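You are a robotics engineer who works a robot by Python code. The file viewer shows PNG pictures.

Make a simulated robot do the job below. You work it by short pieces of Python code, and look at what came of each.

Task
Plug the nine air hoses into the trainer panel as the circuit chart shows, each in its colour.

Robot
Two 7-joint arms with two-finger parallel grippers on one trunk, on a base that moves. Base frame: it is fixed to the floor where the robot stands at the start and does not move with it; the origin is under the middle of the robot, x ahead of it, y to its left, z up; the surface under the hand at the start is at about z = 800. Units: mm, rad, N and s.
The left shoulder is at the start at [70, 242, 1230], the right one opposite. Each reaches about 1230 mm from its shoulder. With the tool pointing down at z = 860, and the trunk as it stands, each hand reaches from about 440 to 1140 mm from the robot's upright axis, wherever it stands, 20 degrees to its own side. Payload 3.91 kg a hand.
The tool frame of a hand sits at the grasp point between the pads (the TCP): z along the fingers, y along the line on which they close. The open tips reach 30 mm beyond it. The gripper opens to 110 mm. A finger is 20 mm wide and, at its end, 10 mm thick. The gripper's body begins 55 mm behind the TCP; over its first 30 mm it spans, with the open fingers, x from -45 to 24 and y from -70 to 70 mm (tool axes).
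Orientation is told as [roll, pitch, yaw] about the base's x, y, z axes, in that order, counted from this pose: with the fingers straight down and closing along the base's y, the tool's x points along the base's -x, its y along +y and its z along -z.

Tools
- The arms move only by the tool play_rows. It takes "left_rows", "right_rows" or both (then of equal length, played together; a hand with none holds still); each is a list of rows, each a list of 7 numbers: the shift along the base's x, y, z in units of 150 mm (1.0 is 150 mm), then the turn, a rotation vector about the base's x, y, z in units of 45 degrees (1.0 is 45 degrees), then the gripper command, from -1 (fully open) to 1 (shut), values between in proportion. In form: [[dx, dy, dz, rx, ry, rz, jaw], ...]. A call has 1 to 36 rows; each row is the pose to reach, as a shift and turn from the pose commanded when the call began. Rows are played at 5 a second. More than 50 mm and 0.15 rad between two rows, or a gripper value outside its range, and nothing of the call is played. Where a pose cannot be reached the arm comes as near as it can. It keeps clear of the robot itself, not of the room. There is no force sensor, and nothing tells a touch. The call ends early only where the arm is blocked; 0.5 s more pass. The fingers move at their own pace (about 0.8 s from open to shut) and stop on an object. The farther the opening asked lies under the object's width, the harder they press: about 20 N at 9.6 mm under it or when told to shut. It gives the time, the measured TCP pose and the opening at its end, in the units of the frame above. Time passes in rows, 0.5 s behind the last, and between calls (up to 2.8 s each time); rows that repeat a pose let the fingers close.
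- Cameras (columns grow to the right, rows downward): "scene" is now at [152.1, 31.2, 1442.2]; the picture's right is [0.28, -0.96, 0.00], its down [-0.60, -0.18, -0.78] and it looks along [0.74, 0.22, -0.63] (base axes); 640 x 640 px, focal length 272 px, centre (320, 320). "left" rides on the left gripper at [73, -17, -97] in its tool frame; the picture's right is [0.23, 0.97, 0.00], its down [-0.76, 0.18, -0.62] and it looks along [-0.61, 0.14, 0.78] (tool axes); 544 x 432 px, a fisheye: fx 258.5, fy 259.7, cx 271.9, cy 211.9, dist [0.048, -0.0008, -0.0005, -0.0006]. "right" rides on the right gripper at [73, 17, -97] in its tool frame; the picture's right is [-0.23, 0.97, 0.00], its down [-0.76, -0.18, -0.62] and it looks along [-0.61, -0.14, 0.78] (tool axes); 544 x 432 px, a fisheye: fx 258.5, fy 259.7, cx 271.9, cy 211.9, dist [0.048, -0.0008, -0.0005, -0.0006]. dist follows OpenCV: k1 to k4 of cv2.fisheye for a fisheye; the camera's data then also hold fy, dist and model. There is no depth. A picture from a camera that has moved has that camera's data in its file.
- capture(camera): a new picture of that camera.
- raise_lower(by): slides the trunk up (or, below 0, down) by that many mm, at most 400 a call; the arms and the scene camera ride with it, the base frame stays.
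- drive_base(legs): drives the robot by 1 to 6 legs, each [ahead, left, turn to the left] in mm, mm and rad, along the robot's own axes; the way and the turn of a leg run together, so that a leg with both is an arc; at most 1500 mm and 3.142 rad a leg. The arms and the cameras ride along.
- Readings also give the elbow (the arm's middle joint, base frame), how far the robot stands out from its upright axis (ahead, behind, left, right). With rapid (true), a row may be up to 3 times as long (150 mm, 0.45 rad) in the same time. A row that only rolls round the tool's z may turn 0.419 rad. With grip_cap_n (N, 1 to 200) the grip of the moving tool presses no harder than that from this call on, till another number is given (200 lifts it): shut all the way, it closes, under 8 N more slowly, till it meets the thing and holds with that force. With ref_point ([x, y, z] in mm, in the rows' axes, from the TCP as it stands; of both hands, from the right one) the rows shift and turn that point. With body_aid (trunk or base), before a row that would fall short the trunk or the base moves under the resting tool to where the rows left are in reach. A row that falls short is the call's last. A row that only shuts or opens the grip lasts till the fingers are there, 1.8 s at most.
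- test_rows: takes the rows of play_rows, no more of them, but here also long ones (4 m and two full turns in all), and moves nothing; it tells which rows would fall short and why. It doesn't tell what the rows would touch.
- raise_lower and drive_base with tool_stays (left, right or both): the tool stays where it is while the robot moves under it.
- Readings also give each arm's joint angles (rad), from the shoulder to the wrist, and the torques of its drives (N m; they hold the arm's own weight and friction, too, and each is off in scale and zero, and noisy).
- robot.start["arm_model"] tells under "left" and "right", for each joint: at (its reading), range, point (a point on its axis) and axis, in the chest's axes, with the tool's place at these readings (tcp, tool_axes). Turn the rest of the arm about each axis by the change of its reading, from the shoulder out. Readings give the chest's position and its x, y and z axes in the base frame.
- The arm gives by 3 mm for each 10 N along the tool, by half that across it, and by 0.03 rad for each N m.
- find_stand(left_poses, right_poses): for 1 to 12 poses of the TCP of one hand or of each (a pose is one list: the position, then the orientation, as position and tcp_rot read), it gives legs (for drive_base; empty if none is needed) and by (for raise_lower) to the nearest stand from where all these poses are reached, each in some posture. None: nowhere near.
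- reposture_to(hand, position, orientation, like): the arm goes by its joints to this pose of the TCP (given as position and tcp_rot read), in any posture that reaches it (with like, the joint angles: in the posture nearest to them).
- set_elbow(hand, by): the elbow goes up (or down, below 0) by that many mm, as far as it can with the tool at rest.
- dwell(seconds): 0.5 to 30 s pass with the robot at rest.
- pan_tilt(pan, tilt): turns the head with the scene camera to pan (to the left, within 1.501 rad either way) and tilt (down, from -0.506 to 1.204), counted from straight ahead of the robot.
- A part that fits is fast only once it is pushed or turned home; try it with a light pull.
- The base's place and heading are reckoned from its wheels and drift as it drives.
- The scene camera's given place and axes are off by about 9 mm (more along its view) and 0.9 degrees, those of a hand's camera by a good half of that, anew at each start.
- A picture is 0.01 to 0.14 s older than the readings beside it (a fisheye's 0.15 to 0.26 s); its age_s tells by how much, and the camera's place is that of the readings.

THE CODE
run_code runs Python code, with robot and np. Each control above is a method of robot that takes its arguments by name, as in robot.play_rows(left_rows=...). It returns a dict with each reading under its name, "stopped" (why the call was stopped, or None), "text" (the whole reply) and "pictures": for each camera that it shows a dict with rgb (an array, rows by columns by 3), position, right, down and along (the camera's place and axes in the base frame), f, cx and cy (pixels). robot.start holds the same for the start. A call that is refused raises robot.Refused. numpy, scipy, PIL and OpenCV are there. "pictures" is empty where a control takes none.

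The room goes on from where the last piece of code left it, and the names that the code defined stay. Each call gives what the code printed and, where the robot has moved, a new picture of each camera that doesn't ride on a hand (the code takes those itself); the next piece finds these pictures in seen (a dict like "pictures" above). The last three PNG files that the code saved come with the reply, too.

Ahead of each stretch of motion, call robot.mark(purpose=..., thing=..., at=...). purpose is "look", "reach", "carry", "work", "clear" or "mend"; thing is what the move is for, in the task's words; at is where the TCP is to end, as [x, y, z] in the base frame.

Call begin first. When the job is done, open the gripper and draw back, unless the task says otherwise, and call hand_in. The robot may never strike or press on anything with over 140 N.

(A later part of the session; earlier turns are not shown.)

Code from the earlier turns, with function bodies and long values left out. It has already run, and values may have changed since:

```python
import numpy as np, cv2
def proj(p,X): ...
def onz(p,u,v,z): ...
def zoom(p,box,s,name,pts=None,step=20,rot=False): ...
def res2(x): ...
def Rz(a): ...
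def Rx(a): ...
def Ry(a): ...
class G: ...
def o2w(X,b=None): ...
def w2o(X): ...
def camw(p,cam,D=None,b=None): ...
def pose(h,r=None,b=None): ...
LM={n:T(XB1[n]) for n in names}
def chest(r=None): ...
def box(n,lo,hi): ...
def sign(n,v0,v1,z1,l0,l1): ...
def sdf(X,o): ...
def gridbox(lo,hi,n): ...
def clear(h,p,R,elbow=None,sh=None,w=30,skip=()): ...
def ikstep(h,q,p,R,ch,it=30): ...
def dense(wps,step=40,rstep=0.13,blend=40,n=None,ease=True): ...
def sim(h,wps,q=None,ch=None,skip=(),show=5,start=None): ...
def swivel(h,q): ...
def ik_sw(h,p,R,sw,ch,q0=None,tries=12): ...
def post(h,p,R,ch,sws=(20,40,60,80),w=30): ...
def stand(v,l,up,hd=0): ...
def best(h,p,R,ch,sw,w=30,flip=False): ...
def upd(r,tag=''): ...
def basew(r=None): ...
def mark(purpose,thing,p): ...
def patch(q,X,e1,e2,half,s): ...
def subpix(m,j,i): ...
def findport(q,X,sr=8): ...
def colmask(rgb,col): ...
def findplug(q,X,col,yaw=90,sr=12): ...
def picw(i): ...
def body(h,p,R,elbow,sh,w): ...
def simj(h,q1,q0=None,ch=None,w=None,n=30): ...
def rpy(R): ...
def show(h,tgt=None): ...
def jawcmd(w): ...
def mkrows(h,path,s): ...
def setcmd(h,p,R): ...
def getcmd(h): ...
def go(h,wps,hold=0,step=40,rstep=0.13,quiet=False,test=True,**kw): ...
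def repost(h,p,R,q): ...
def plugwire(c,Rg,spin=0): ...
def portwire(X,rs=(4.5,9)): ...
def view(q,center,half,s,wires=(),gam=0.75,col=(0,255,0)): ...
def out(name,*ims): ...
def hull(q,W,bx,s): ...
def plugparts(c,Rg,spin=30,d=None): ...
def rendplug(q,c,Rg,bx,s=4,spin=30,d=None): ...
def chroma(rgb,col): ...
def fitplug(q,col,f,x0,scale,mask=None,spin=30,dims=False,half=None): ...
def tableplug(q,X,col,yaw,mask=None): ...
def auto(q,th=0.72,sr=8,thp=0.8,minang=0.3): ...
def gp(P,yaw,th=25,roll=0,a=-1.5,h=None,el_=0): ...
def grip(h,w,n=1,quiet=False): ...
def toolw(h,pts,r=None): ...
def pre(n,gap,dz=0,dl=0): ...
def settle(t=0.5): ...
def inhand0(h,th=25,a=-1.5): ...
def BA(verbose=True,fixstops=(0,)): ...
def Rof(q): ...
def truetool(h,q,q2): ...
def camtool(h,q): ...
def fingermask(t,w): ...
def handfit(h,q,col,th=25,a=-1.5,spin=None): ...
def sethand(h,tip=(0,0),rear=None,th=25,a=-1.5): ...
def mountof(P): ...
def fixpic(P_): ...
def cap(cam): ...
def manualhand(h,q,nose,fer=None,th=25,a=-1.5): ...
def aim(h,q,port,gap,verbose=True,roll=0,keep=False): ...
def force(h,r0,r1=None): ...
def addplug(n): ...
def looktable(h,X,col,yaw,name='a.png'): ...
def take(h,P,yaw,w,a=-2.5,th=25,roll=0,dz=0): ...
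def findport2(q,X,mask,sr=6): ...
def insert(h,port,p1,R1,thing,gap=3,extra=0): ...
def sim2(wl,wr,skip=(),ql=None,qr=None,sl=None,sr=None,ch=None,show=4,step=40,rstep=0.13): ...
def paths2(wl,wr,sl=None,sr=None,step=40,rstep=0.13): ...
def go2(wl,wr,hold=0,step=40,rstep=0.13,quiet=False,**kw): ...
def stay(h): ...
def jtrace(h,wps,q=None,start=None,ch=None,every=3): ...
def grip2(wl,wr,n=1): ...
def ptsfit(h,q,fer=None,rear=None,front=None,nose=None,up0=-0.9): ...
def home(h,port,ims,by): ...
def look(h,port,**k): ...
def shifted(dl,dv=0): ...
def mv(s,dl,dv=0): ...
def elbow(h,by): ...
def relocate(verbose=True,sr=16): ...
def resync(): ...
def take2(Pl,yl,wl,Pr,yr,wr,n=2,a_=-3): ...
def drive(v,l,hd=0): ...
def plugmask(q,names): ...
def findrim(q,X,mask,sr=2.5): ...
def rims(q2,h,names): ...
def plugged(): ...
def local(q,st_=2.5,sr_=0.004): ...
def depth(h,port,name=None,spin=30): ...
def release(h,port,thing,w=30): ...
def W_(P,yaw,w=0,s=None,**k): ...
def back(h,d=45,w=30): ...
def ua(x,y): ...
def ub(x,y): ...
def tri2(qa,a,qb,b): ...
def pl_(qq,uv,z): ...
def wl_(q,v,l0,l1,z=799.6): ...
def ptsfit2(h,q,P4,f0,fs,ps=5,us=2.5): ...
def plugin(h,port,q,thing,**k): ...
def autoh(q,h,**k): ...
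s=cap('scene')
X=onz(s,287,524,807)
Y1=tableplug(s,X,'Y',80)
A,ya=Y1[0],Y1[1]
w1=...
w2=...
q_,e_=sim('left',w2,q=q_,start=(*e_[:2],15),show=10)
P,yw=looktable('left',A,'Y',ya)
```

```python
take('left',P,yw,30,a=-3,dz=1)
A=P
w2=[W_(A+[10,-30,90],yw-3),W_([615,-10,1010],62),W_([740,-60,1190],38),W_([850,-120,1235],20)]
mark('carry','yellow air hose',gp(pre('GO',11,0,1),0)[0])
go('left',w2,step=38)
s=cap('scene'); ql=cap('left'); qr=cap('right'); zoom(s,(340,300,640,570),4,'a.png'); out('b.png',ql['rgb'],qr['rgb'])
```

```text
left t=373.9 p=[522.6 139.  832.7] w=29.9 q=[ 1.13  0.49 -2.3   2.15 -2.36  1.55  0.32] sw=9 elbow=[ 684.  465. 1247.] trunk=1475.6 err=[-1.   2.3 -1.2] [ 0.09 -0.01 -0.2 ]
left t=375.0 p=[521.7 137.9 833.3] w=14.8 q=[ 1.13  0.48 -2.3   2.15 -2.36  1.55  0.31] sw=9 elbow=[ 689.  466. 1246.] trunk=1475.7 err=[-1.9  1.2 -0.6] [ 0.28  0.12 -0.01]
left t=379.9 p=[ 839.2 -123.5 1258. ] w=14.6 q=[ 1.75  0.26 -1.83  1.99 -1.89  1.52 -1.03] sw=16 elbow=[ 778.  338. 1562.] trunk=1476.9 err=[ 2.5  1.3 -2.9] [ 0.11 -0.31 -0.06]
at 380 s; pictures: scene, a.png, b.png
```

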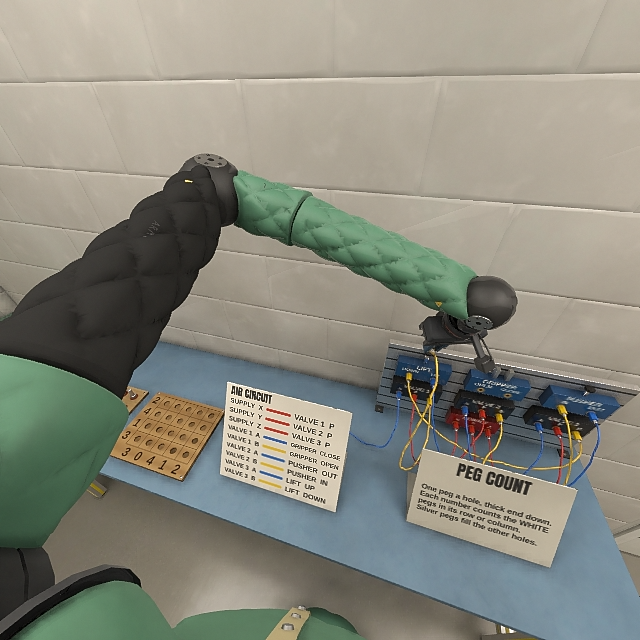

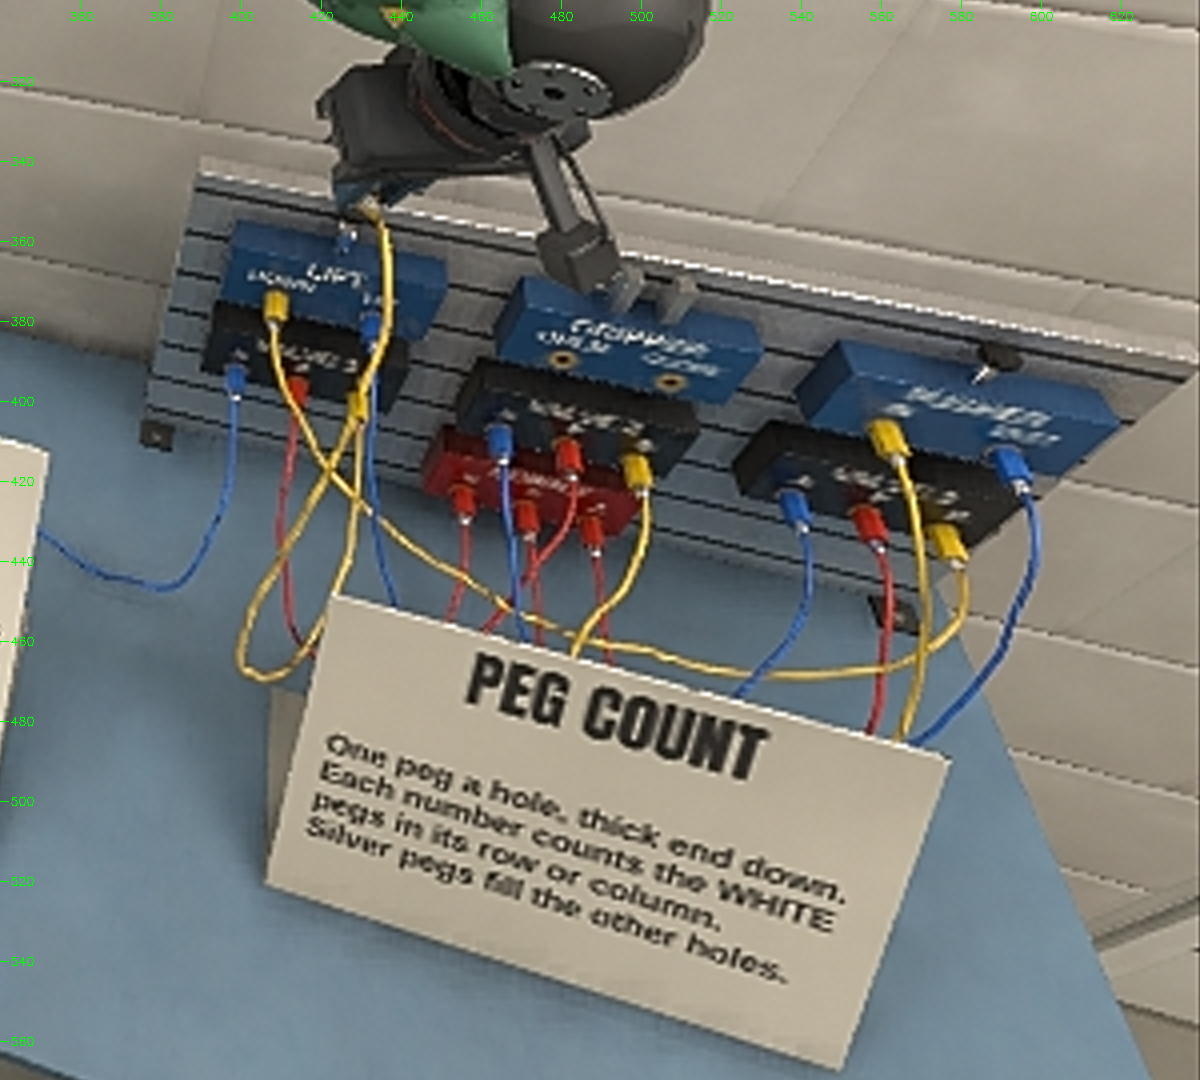

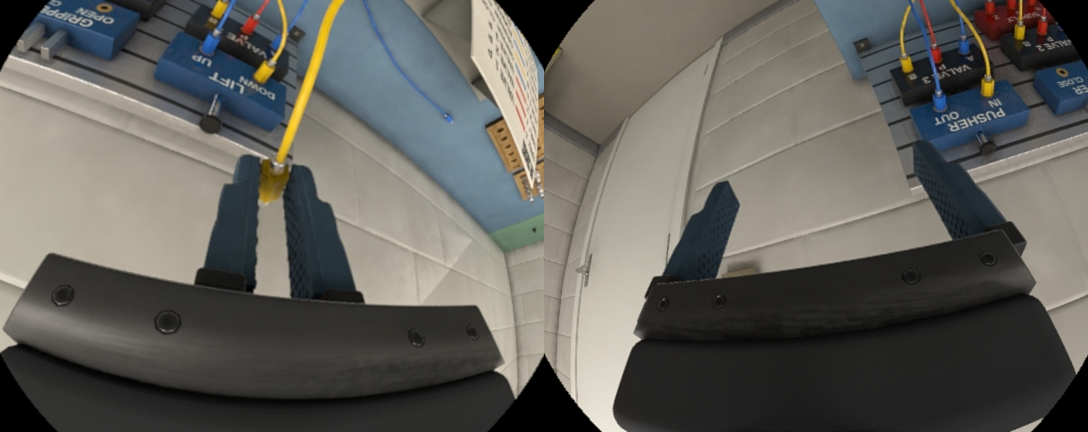

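```python
w3=[W_([860,-290,1210],8),W_(pre('GO',32,60),0),W_(pre('GO',24),0),W_(pre('GO',11,0,1),0,s=.5)]
sim('left',w3)
go('left',w3,hold=3,step=34); resync()
sethand('left',(0.2,-0.6),a=-3.)
p1,R1,qL=look('left','GO')
s=cap('scene'); zoom(s,(340,300,640,570),4,'c.png');
```

```text
left q [ 1.51 -0.07 -1.97  1.54 -2.09  1.24 -1.33] elbow [ 789.  152. 1432.] err 0.2 | finger/top 26@18/19, housing/gadget 34@18/19, finger/gadget 46@18/19, finger/valve 55@18/19, housing/top 55@18/19
left t=383.3 p=[ 874.5 -305.9 1063.5] w=14.6 q=[ 1.52 -0.07 -1.97  1.57 -2.1   1.24 -1.31] sw=16 elbow=[ 788.  166. 1438.] trunk=1477.1 err=[-1.1  2.   0.2] [-0.16 -0.27 -0.19]
left 193 GC:0.99/1.0[2.8 1.3]
rims ['1B', '2P', 'LD', 'LU', '2B']
6 ports rms 0.09; seen-cmd [-4.3  0.8  0.2] [-0.2 -0.2 -0.1]; tip-port [-13.7   1.8  -0.3]; axis deg [-0.1  0.2]
at 383 s; pictures: scene, a.png, c.png
```

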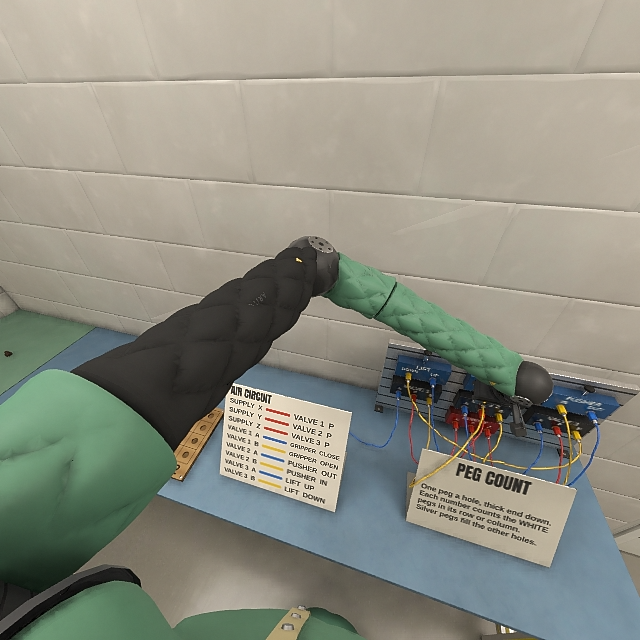

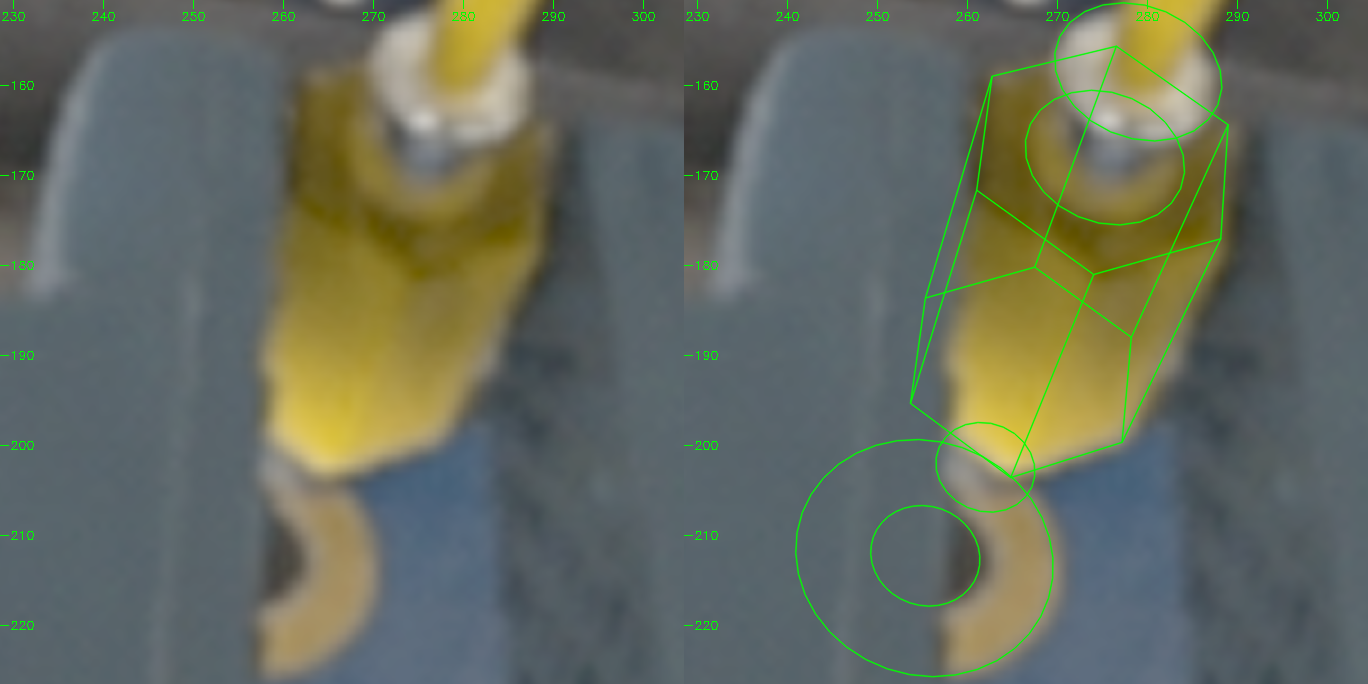

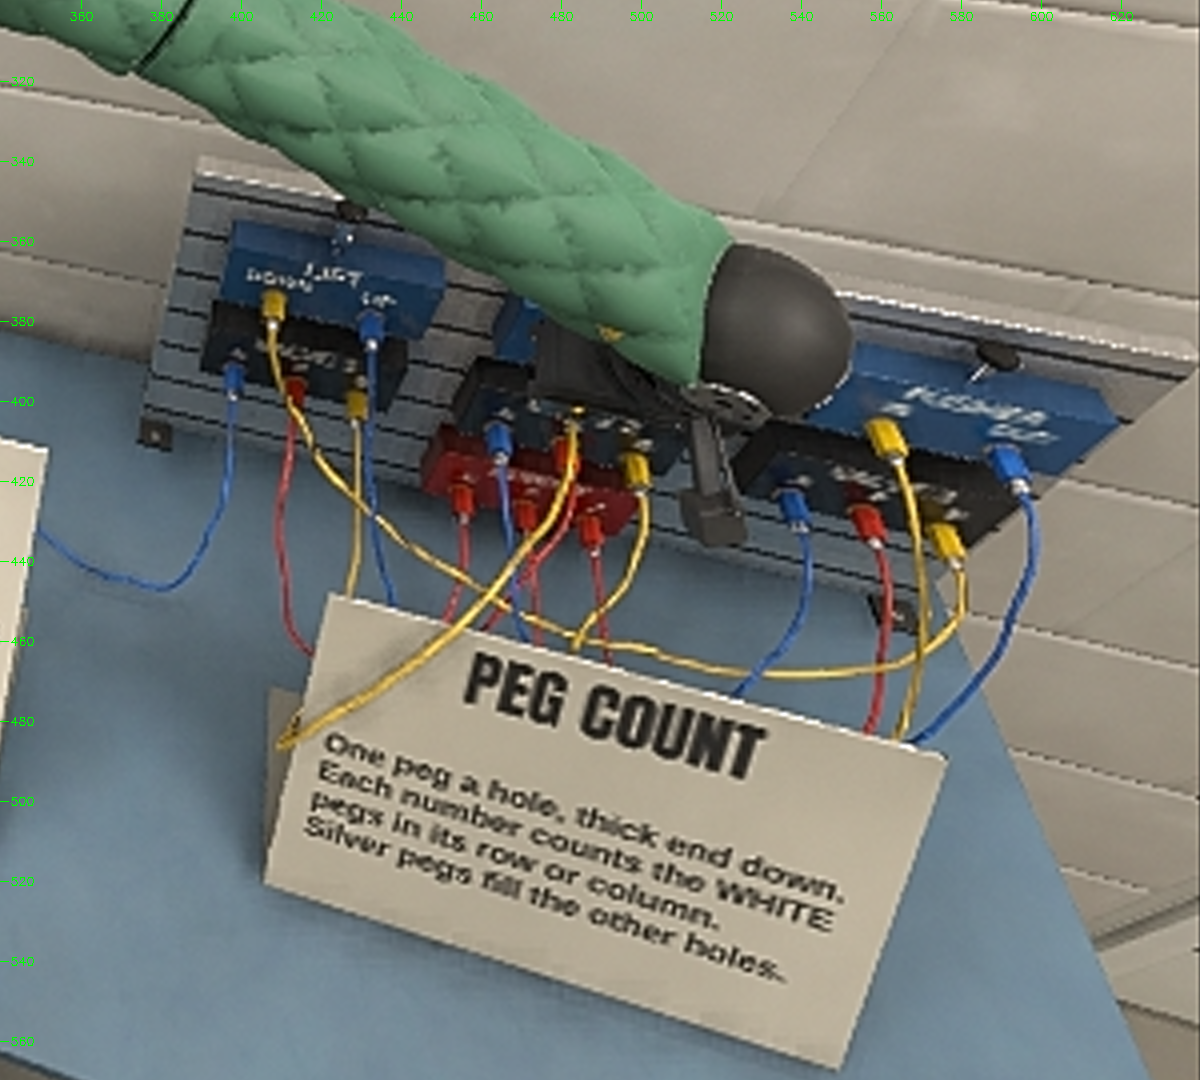

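```python
pts=np.array([proj(s,LM[n]) for n in['pegTL','pegTR','pegBL','pegBR','airTR','airBR']])
zoom(s,(320,390,600,590),5,'a.png',pts=pts)
w4=[W_([862,-290,1110],5),W_([850,-170,1290],22),W_([860,-160,1420],35),W_([868,-290,1410],42),W_([866,-305,1170],40),W_(pre('GO',34,55),8),W_(pre('GO',24),0),W_(pre('GO',11,0,1),0,s=.5)]
sim('left',w4,show=6); jtrace('left',w4,every=3)
path=dense([(*getcmd('left'),0)]+w4,step=42); print(len(path))
print(robot.test_rows(left_rows=mkrows('left',path,getcmd('left')))['text'])
```

```text
left q [ 1.56 -0.09 -2.02  1.55 -2.04  1.18 -1.3 ] elbow [ 790.  141. 1458.] err 0.3 | finger/top 26@51/52, housing/gadget 34@51/52, finger/gadget 46@51/52, finger/valve 55@51/52, housing/top 55@51/52, finger/plate 57@51/52
0 [ 862. -300. 1099.] [ 1.55 -0.05 -1.94  1.61 -2.06  1.29 -1.28] 15 0
3 [ 844. -250. 1200.] [ 1.66  0.05 -1.85  1.77 -1.95  1.43 -1.15] 15 0
6 [ 838. -187. 1298.] [ 1.77  0.16 -1.77  1.89 -1.82  1.56 -1.05] 15 0
9 [ 845. -170. 1411.] [ 1.87  0.19 -1.67  1.84 -1.65  1.69 -0.96] 15 0
12 [ 854. -249. 1440.] [ 1.9   0.03 -1.65  1.65 -1.58  1.76 -0.88] 17 0
15 [ 857. -304. 1370.] [ 1.83 -0.08 -1.71  1.55 -1.63  1.72 -0.82] 17 0
18 [ 856. -311. 1253.] [ 1.71 -0.12 -1.81  1.54 -1.73  1.62 -0.78] 17 0
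21 [ 854. -313. 1169.] [ 1.64 -0.12 -1.9   1.55 -1.85  1.49 -0.91] 17 0
24 [ 853. -311. 1114.] [ 1.61 -0.09 -1.97  1.6  -1.98  1.3  -1.18] 19 0
27
every row is in reach
at 383 s; pictures: scene, a.png
```

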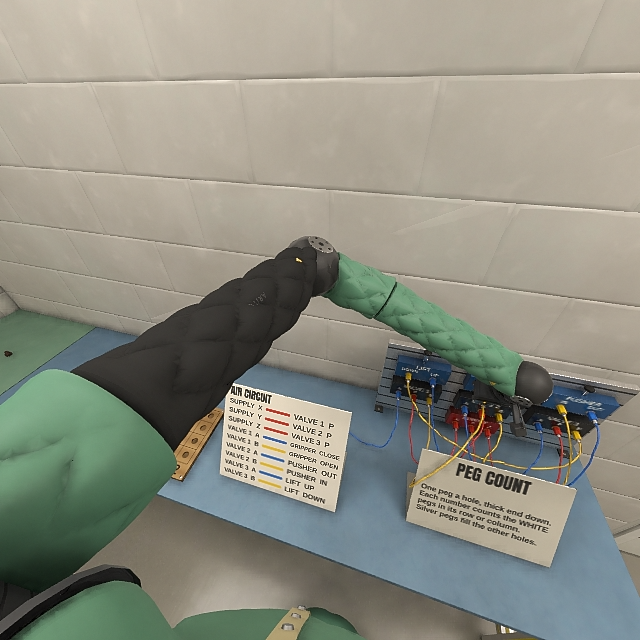

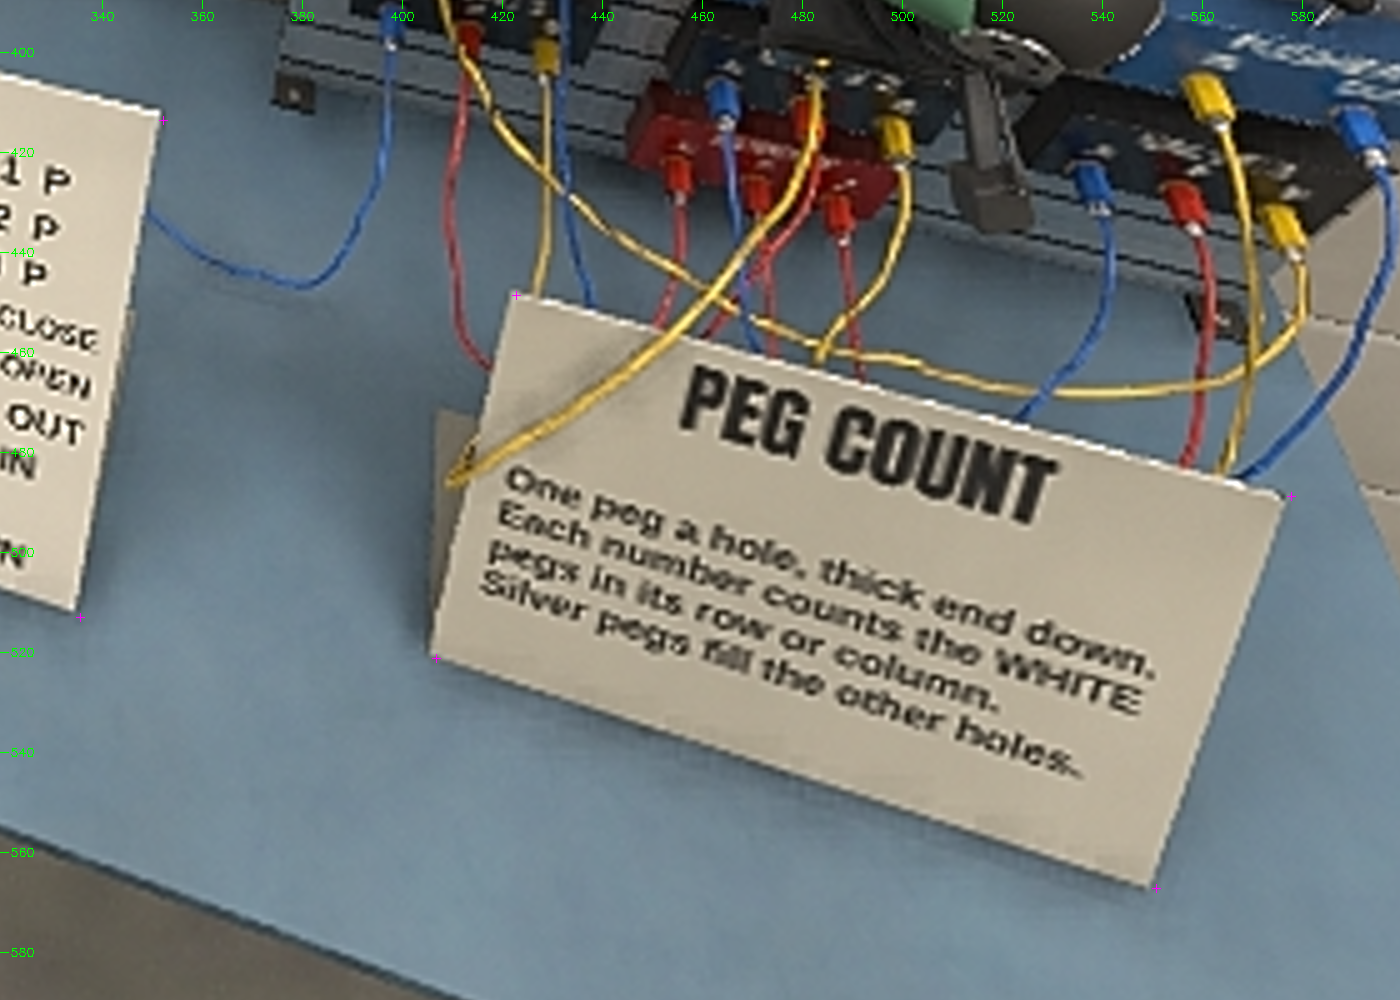

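```python
mark('mend','yellow air hose',w4[-1][0])
go('left',w4[:4],step=40)
s=cap('scene'); zoom(s,(340,250,640,570),3.5,'a.png'); ql=cap('left'); qr=cap('right'); out('b.png',ql['rgb'],qr['rgb'])
```

```text
left t=387.0 p=[ 857.8 -296.4 1436.5] w=14.6 q=[ 1.93 -0.08 -1.69  1.54 -1.53  1.74 -0.84] sw=20 elbow=[ 754.  158. 1668.] trunk=1479.6 err=[0.4 3.1 0.6] [ 0.1   0.12 -0.1 ]
at 387 s; pictures: scene, a.png, b.png
```

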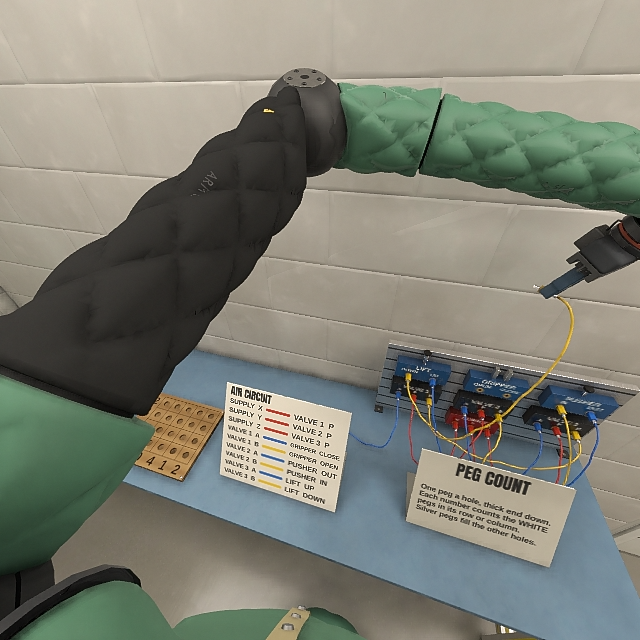

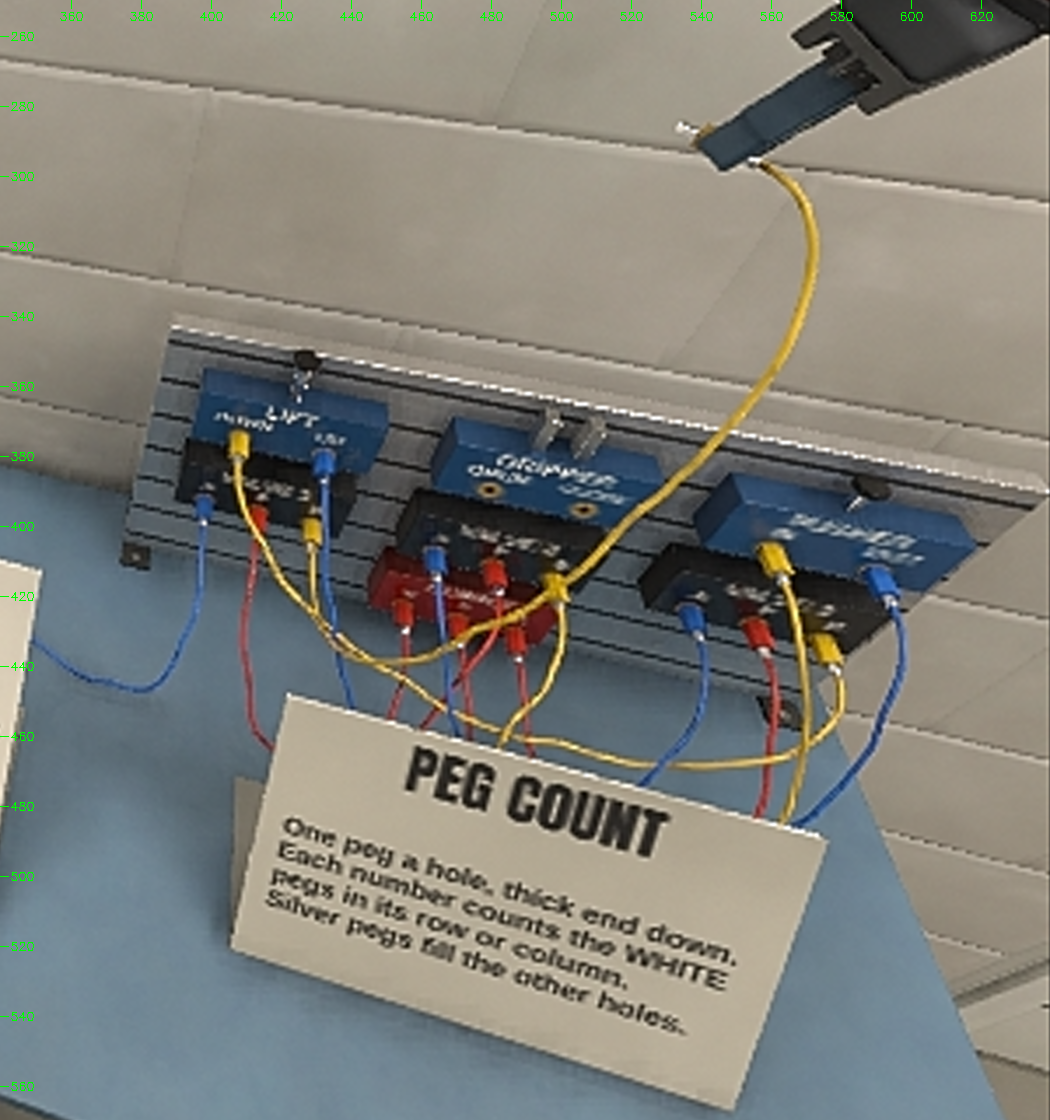

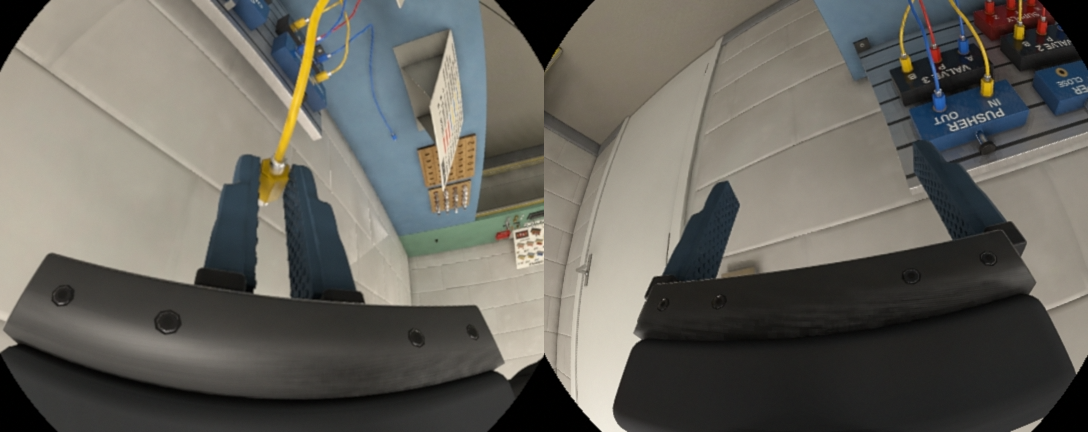

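```python
mark('carry','yellow air hose',w4[-1][0])
go('left',w4[4:],hold=3,step=34); resync()
sethand('left',(0.2,-0.6),a=-3.)
p1,R1,qL=look('left','GO')
s=cap('scene'); zoom(s,(340,300,640,570),4,'c.png');
```

```text
left t=391.1 p=[ 874.5 -306.6 1061.4] w=14.6 q=[ 1.59 -0.11 -2.06  1.56 -2.03  1.16 -1.27] sw=23 elbow=[ 786.  141. 1476.] trunk=1479.6 err=[-1.1  1.3 -1.9] [-0.21 -0.1  -0.04]
left 198 GC:0.99/1.0[2.8 1.6] GO:0.98/0.3[1.7 1.7]
rims ['Z', '1P', 'X', '1B', '2P', 'LD', '3A', 'LU', '2B']
11 ports rms 0.09; seen-cmd [-3.6 -0.7 -1.5] [-0.1  0.   0.2]; tip-port [-13.1   0.6  -2.1]; axis deg [ 0.2 -0. ]
at 391 s; pictures: scene, a.png, c.png
```

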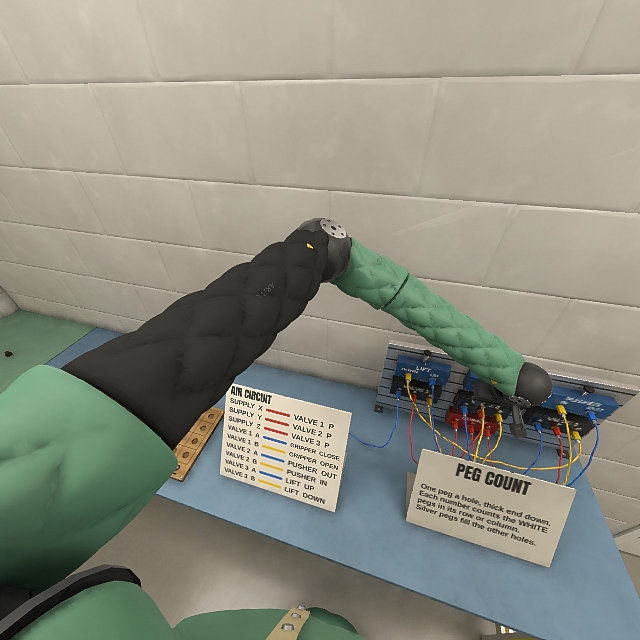

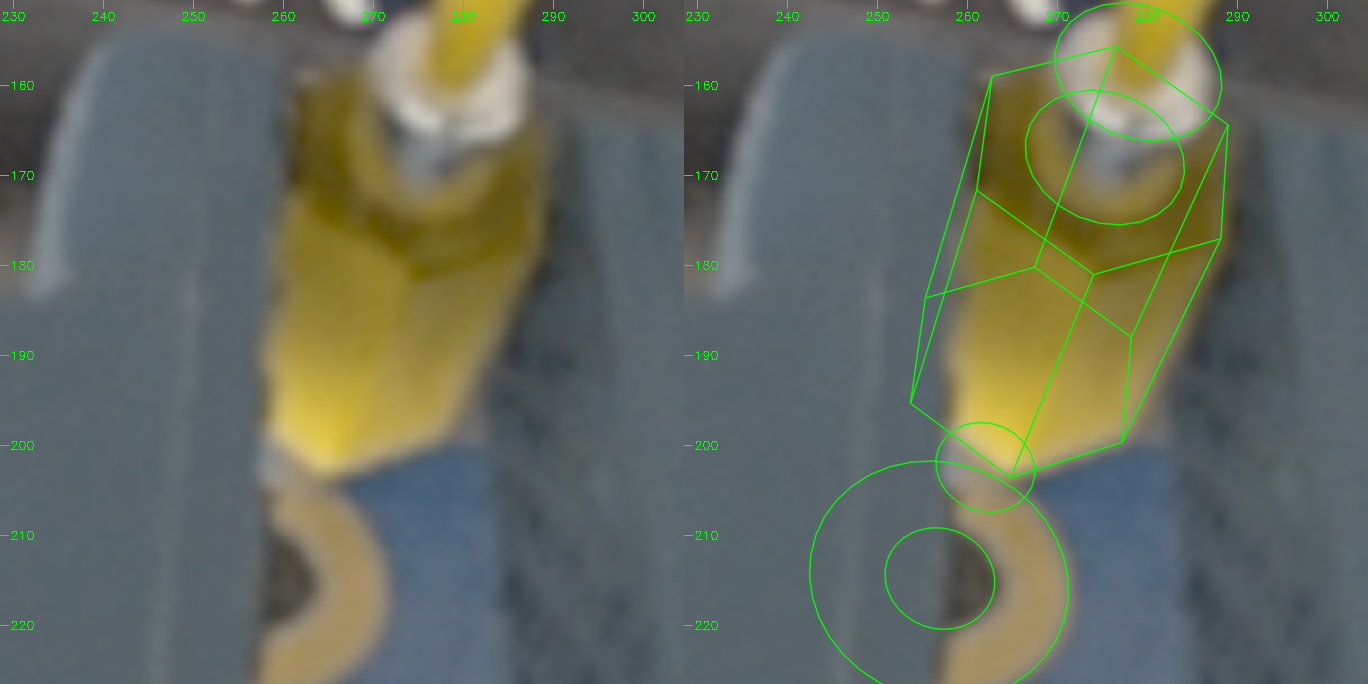

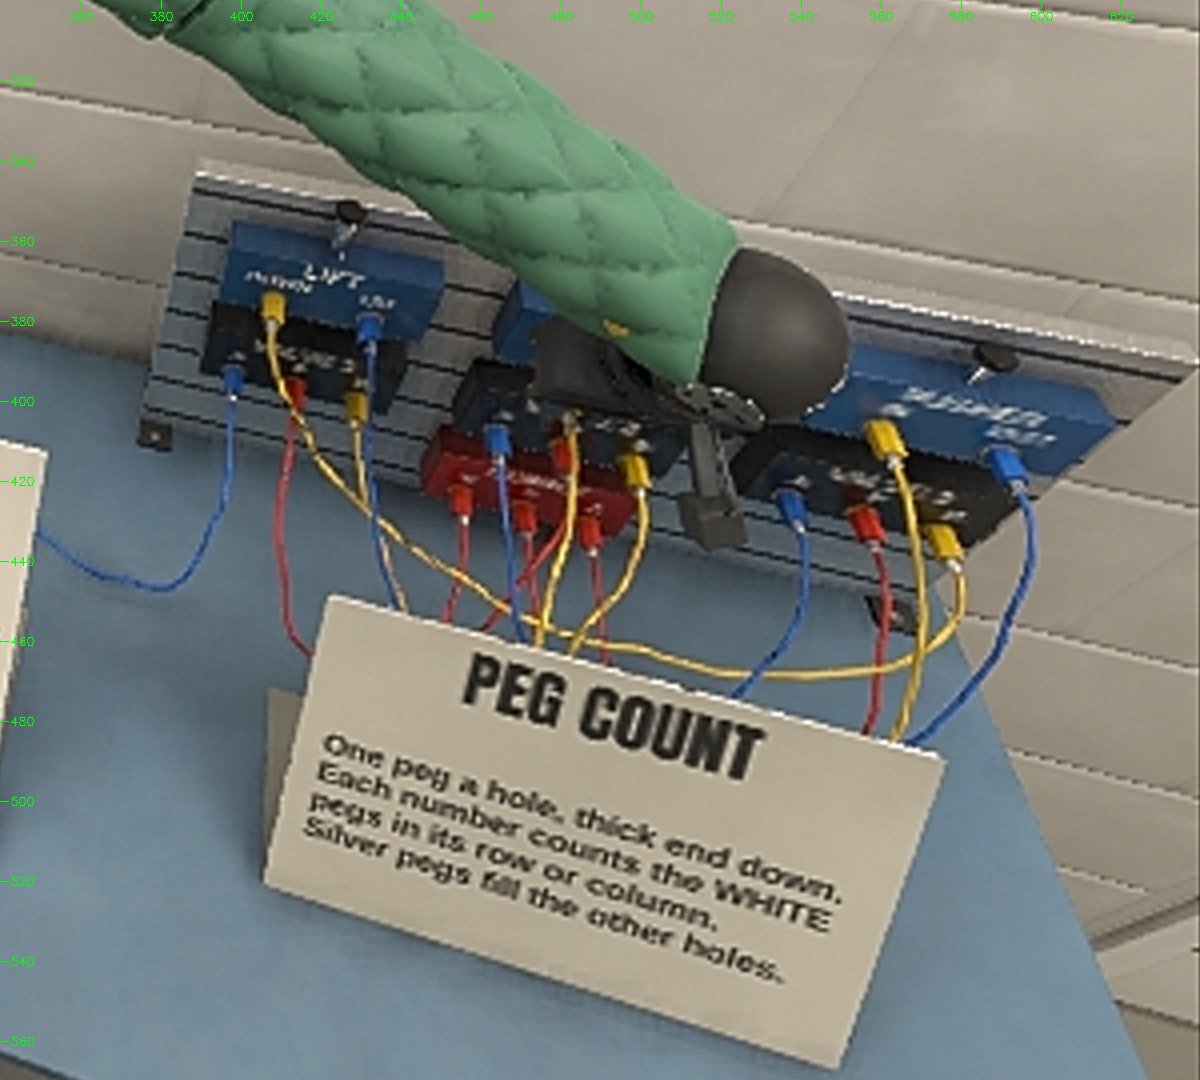

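```python
ptsfit('left',qL,(278,166.4),(274.7,181),(265.6,203.4),None)
ok=plugin('left','GO',qL,'yellow air hose'); print(ok)
```

```text
fwd,side,up,yaw,pitch,spin [ 3.1  0.1 -0.7  0.1 -0.6 -3.2] cost 0.7
left 198 GC:0.99/1.0[2.8 1.6] GO:0.98/0.3[1.7 1.7]
rims ['Z', '1P', 'X', '1B', '2P', 'LD', '3A', 'LU', '2B']
11 ports rms 0.09; seen-cmd [-3.6 -0.7 -1.5] [-0.1  0.   0.2]; tip-port [-13.    0.6  -2.4]; axis deg [ 0.4 -0.6]
left 200 GC:0.99/1.0[2.1 1.2]
rims ['1P', '1B', 'Y', '2P', 'LD', '3A', 'LU', '2B']
9 ports rms 0.18; seen-cmd [-3.  -0.9 -0.6] [0.1 0.1 0.4]; tip-port [-2.5 -0.   0.8]; axis deg [-0.1 -0.1]
6 ports rms 0.12; seen-cmd [-6.6 -0.2 -0. ] [-0.1  0.3  0.2]; tip-port [5.3 0.4 0.4]; axis deg [-0.3 -0.3]
  force [ 8.9 -0.2 -1.4]
4 ports rms 0.08; seen-cmd [-10.   -0.5   0.3] [-0.   0.9  0.2]; tip-port [13.2  0.2  0.3]; axis deg [-0.3 -0.9]
  force [20.9 -3.4 -1.6]
8 ports rms 0.12; seen-cmd [-1.5 -0.5 -0.4] [-0.1 -0.2  0.3]; tip-port [13.1  0.3  0.4]; axis deg [-0.2  0.2]
  pull [-4.5  1.1 -2.5] moved -0.07 w 14.6
True
at 397 s; pictures: scene, b.png, a.png
```

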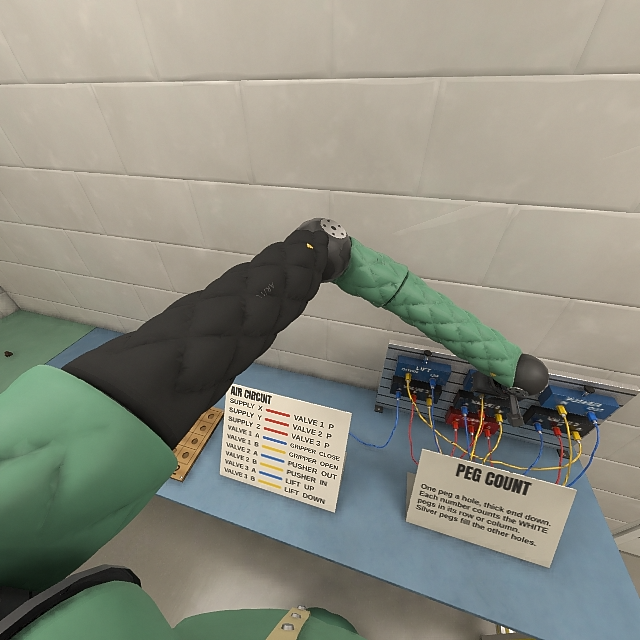

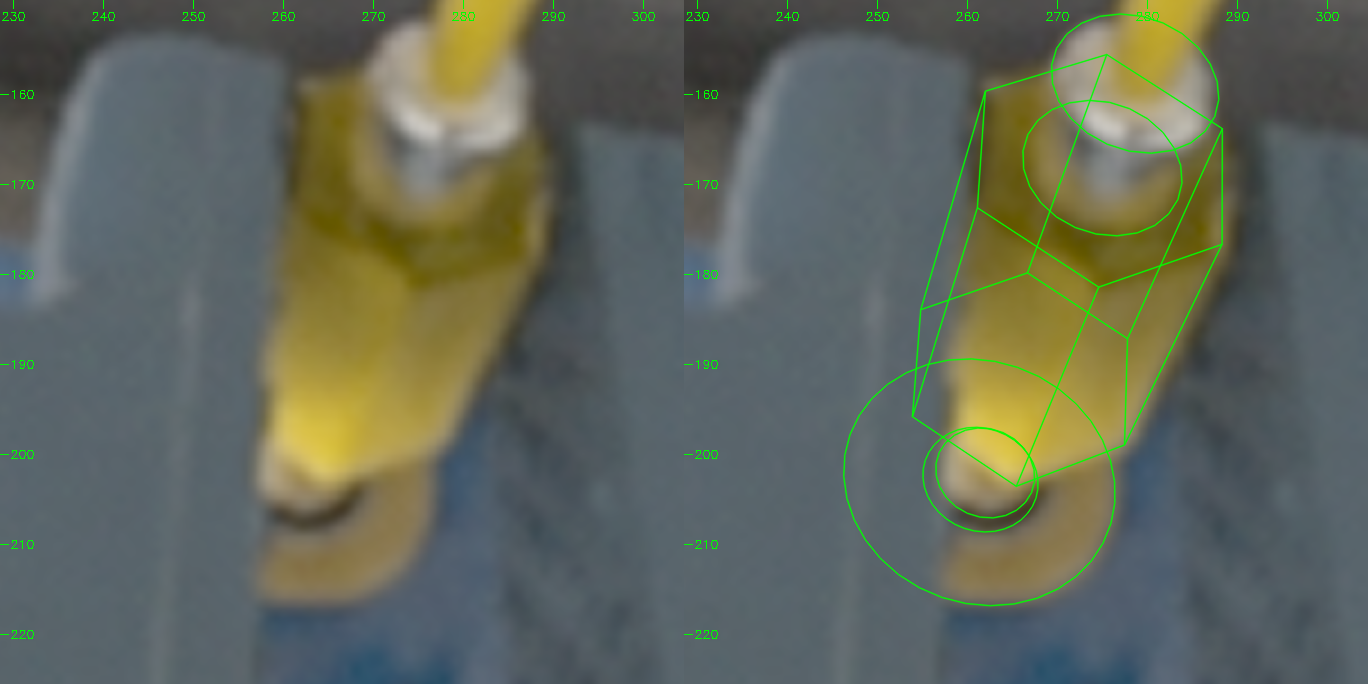

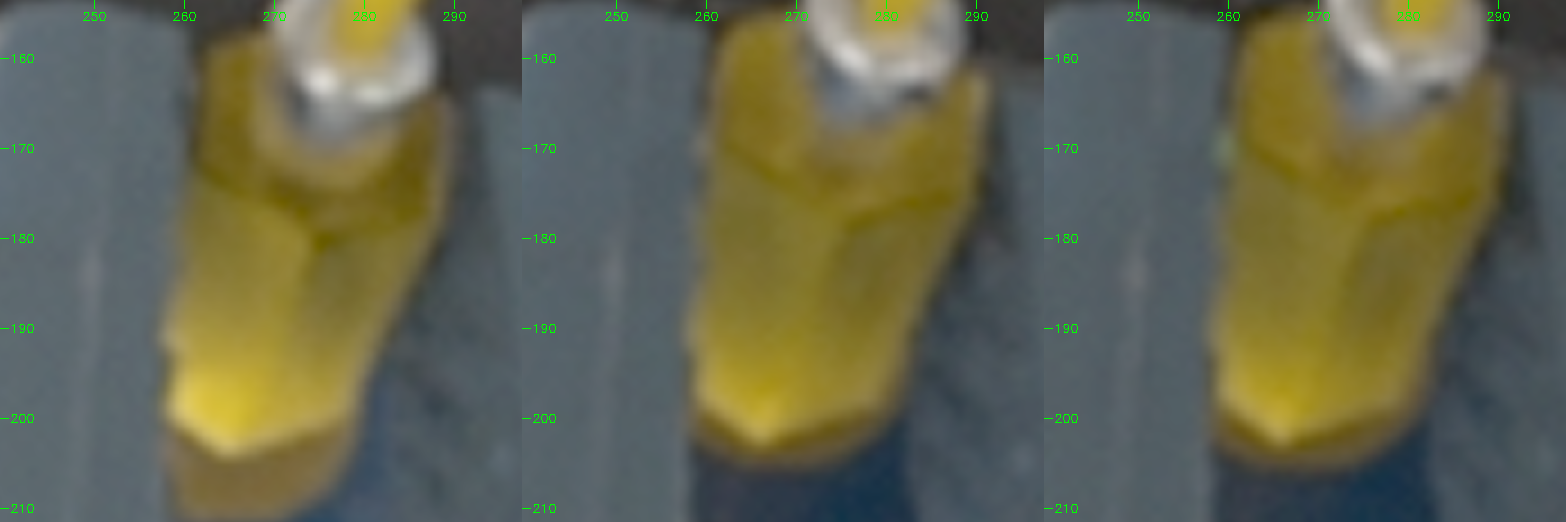

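```python
release('left','GO','yellow air hose')
A=np.array([850.3,377.3,807]); ya=95
w1=[back('left'),W_([850,-270,1150],12,30),W_([870,100,1170],60,30),W_(A+[15,-20,260],ya-3,30),W_(A+[8,0,130],ya,30)]
q_,e_=sim('left',w1,show=6); print(swivel('left',q_))
q2_,e2_=sim('left',[W_(A+[0,0,40],ya,30),W_(A,ya,30)],q=q_,start=e_); print(swivel('left',q2_))
ch=chest()
for sw in(25,30,35,40,45,50):
    for dz in(130,40,0):
        p,R=gp(A+[0,0,dz],ya); s_=ik_sw('left',p,R,sw,ch,q_,tries=1)
        if not s_: print(sw,dz,'none'); continue
        _,e,eb,sh=ikstep('left',s_[0],p,R,ch); cl=clear('left',p,R,eb,sh,30)
        print(sw,dz,np.round(s_[0],2),np.round(eb),{k[0]:round(v) for k,v in cl.items() if k[1]=='AIR' and v<90})
```

```text
rims ['2P', 'LD', 'LU', '2B', 'GO'] ports ['GC']
left q [ 1.55  0.82 -2.25  1.8  -1.95  1.3  -0.35] elbow [ 644.  599. 1454.] err 0.3 | finger/plugGO 7@0/46, finger/top 10@0/46, finger/gadget 25@1/46, housing/gadget 25@0/46, finger/plate 41@0/46, housing/plate 51@0/46
28.28331106057705
left q [ 1.37  0.72 -2.27  1.62 -2.02  1.16 -0.3 ] elbow [ 666.  559. 1376.] err 0.3 | finger/table 2@6/7, forearm/AIR 31@6/7, housing/AIRprop 54@4/7, wrist/AIR 58@4/7, housing/AIR 62@0/7
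32.46161481716791
25 130 [ 1.5   0.85 -2.18  1.81 -1.99  1.34 -0.35] [ 631.  611. 1438.] {'housing': 55, 'flange': 76, 'wrist': 78}
25 40 [ 1.33  0.8  -2.13  1.68 -2.06  1.28 -0.35] [ 638.  590. 1374.] {'housing': 88, 'wrist': 58, 'forearm': 42}
25 0 [ 1.27  0.77 -2.11  1.62 -2.09  1.25 -0.35] [ 640.  579. 1345.] {'wrist': 69, 'forearm': 21}
30 130 [ 1.58  0.81 -2.29  1.81 -1.95  1.28 -0.32] [ 647.  596. 1463.] {'housing': 55, 'flange': 76, 'wrist': 78}
30 40 [ 1.41  0.77 -2.24  1.68 -2.02  1.22 -0.32] [ 656.  577. 1396.] {'housing': 88, 'wrist': 58, 'forearm': 48}
30 0 [ 1.34  0.74 -2.22  1.62 -2.05  1.19 -0.32] [ 658.  566. 1366.] {'wrist': 69, 'forearm': 28}
35 130 [ 1.64  0.77 -2.4   1.81 -1.9   1.21 -0.3 ] [ 663.  580. 1488.] {'housing': 55, 'flange': 76, 'wrist': 78}
35 40 [ 1.47  0.72 -2.34  1.68 -1.98  1.16 -0.29] [ 673.  561. 1418.] {'housing': 88, 'wrist': 58, 'forearm': 53}
35 0 [ 1.4   0.7  -2.32  1.62 -2.    1.13 -0.29] [ 675.  551. 1386.] {'wrist': 69, 'forearm': 34}
40 130 [ 1.7   0.72 -2.49  1.81 -1.86  1.14 -0.27] [ 678.  560. 1511.] {'housing': 55, 'flange': 76, 'wrist': 78}
40 40 [ 1.53  0.68 -2.44  1.68 -1.93  1.1  -0.26] [ 689.  543. 1438.] {'housing': 88, 'wrist': 58, 'forearm': 57}
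40 0 [ 1.45  0.66 -2.42  1.62 -1.96  1.07 -0.26] [ 692.  534. 1405.] {'wrist': 69, 'forearm': 41}
45 130 none
45 40 [ 1.57  0.63 -2.53  1.68 -1.89  1.03 -0.23] [ 705.  523. 1457.] {'housing': 88, 'wrist': 58, 'forearm': 60}
45 0 [ 1.5   0.61 -2.51  1.62 -1.91  1.01 -0.23] [ 708.  514. 1423.] {'wrist': 69, 'forearm': 45}
50 130 none
50 40 none
50 0 none
at 398 s; pictures: scene, c.png
```

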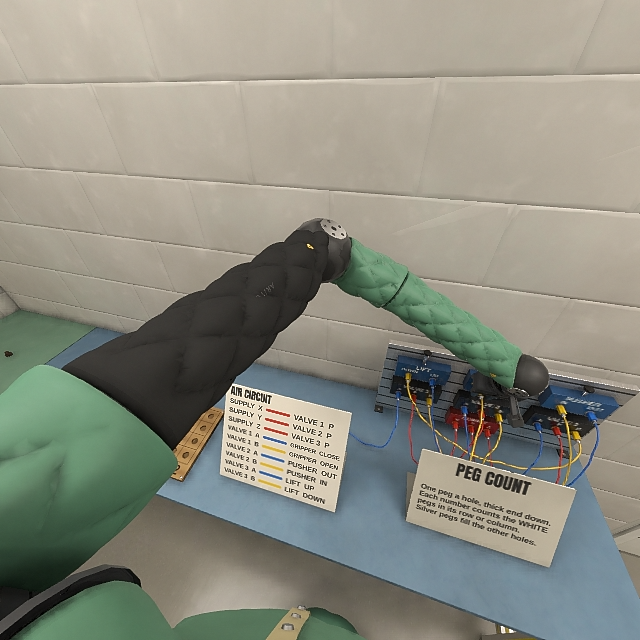

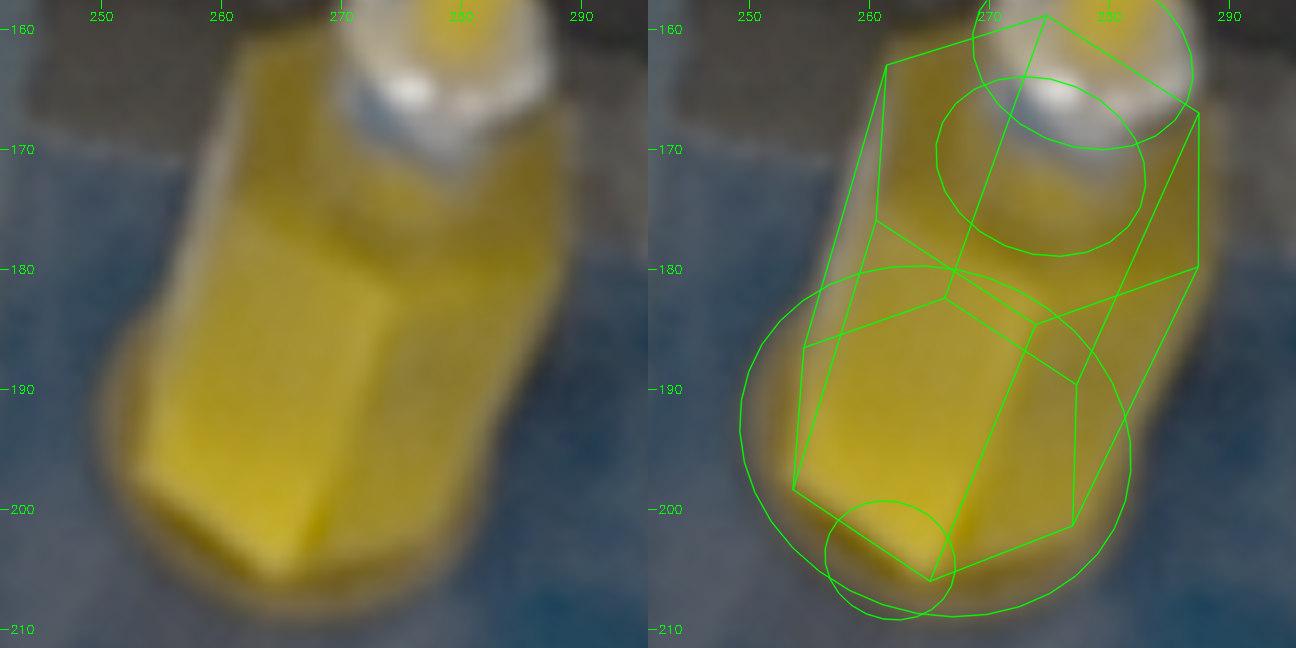

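```python
mark('clear','yellow air hose',w1[1][0])
go('left',w1[:2],step=45,quiet=True)
mark('reach','blue air hose',gp(A,ya)[0])
go('left',w1[2:]+[W_(A+[3,0,45],ya,30)],hold=2,step=42); resync()
P,yw=looktable('left',A,'B',ya)
sim('left',[W_(P,yw,30,a=-3)])
```

```text
left t=404.8 p=[854.8 363.  877.3] w=29.8 q=[ 1.36  0.8  -2.15  1.71 -2.06  1.29 -0.32] sw=25 elbow=[ 641.  598. 1380.] trunk=1480.3 err=[ 0.2 -0.2 -0.6] [ 0.1  -0.09  0.18]
plug [853.6 378.1 807. ] yaw 93.0 cost 0.48 moved [3.3 0.8 0. ]
left q [ 1.3   0.75 -2.16  1.62 -2.08  1.22 -0.36] elbow [ 651.  576. 1353.] err 0.2 | finger/table 2@2/3, forearm/AIR 25@2/3, housing/AIRprop 56@2/3, wrist/AIR 62@0/3, housing/table 70@2/3
at 405 s; pictures: scene, a.png
```

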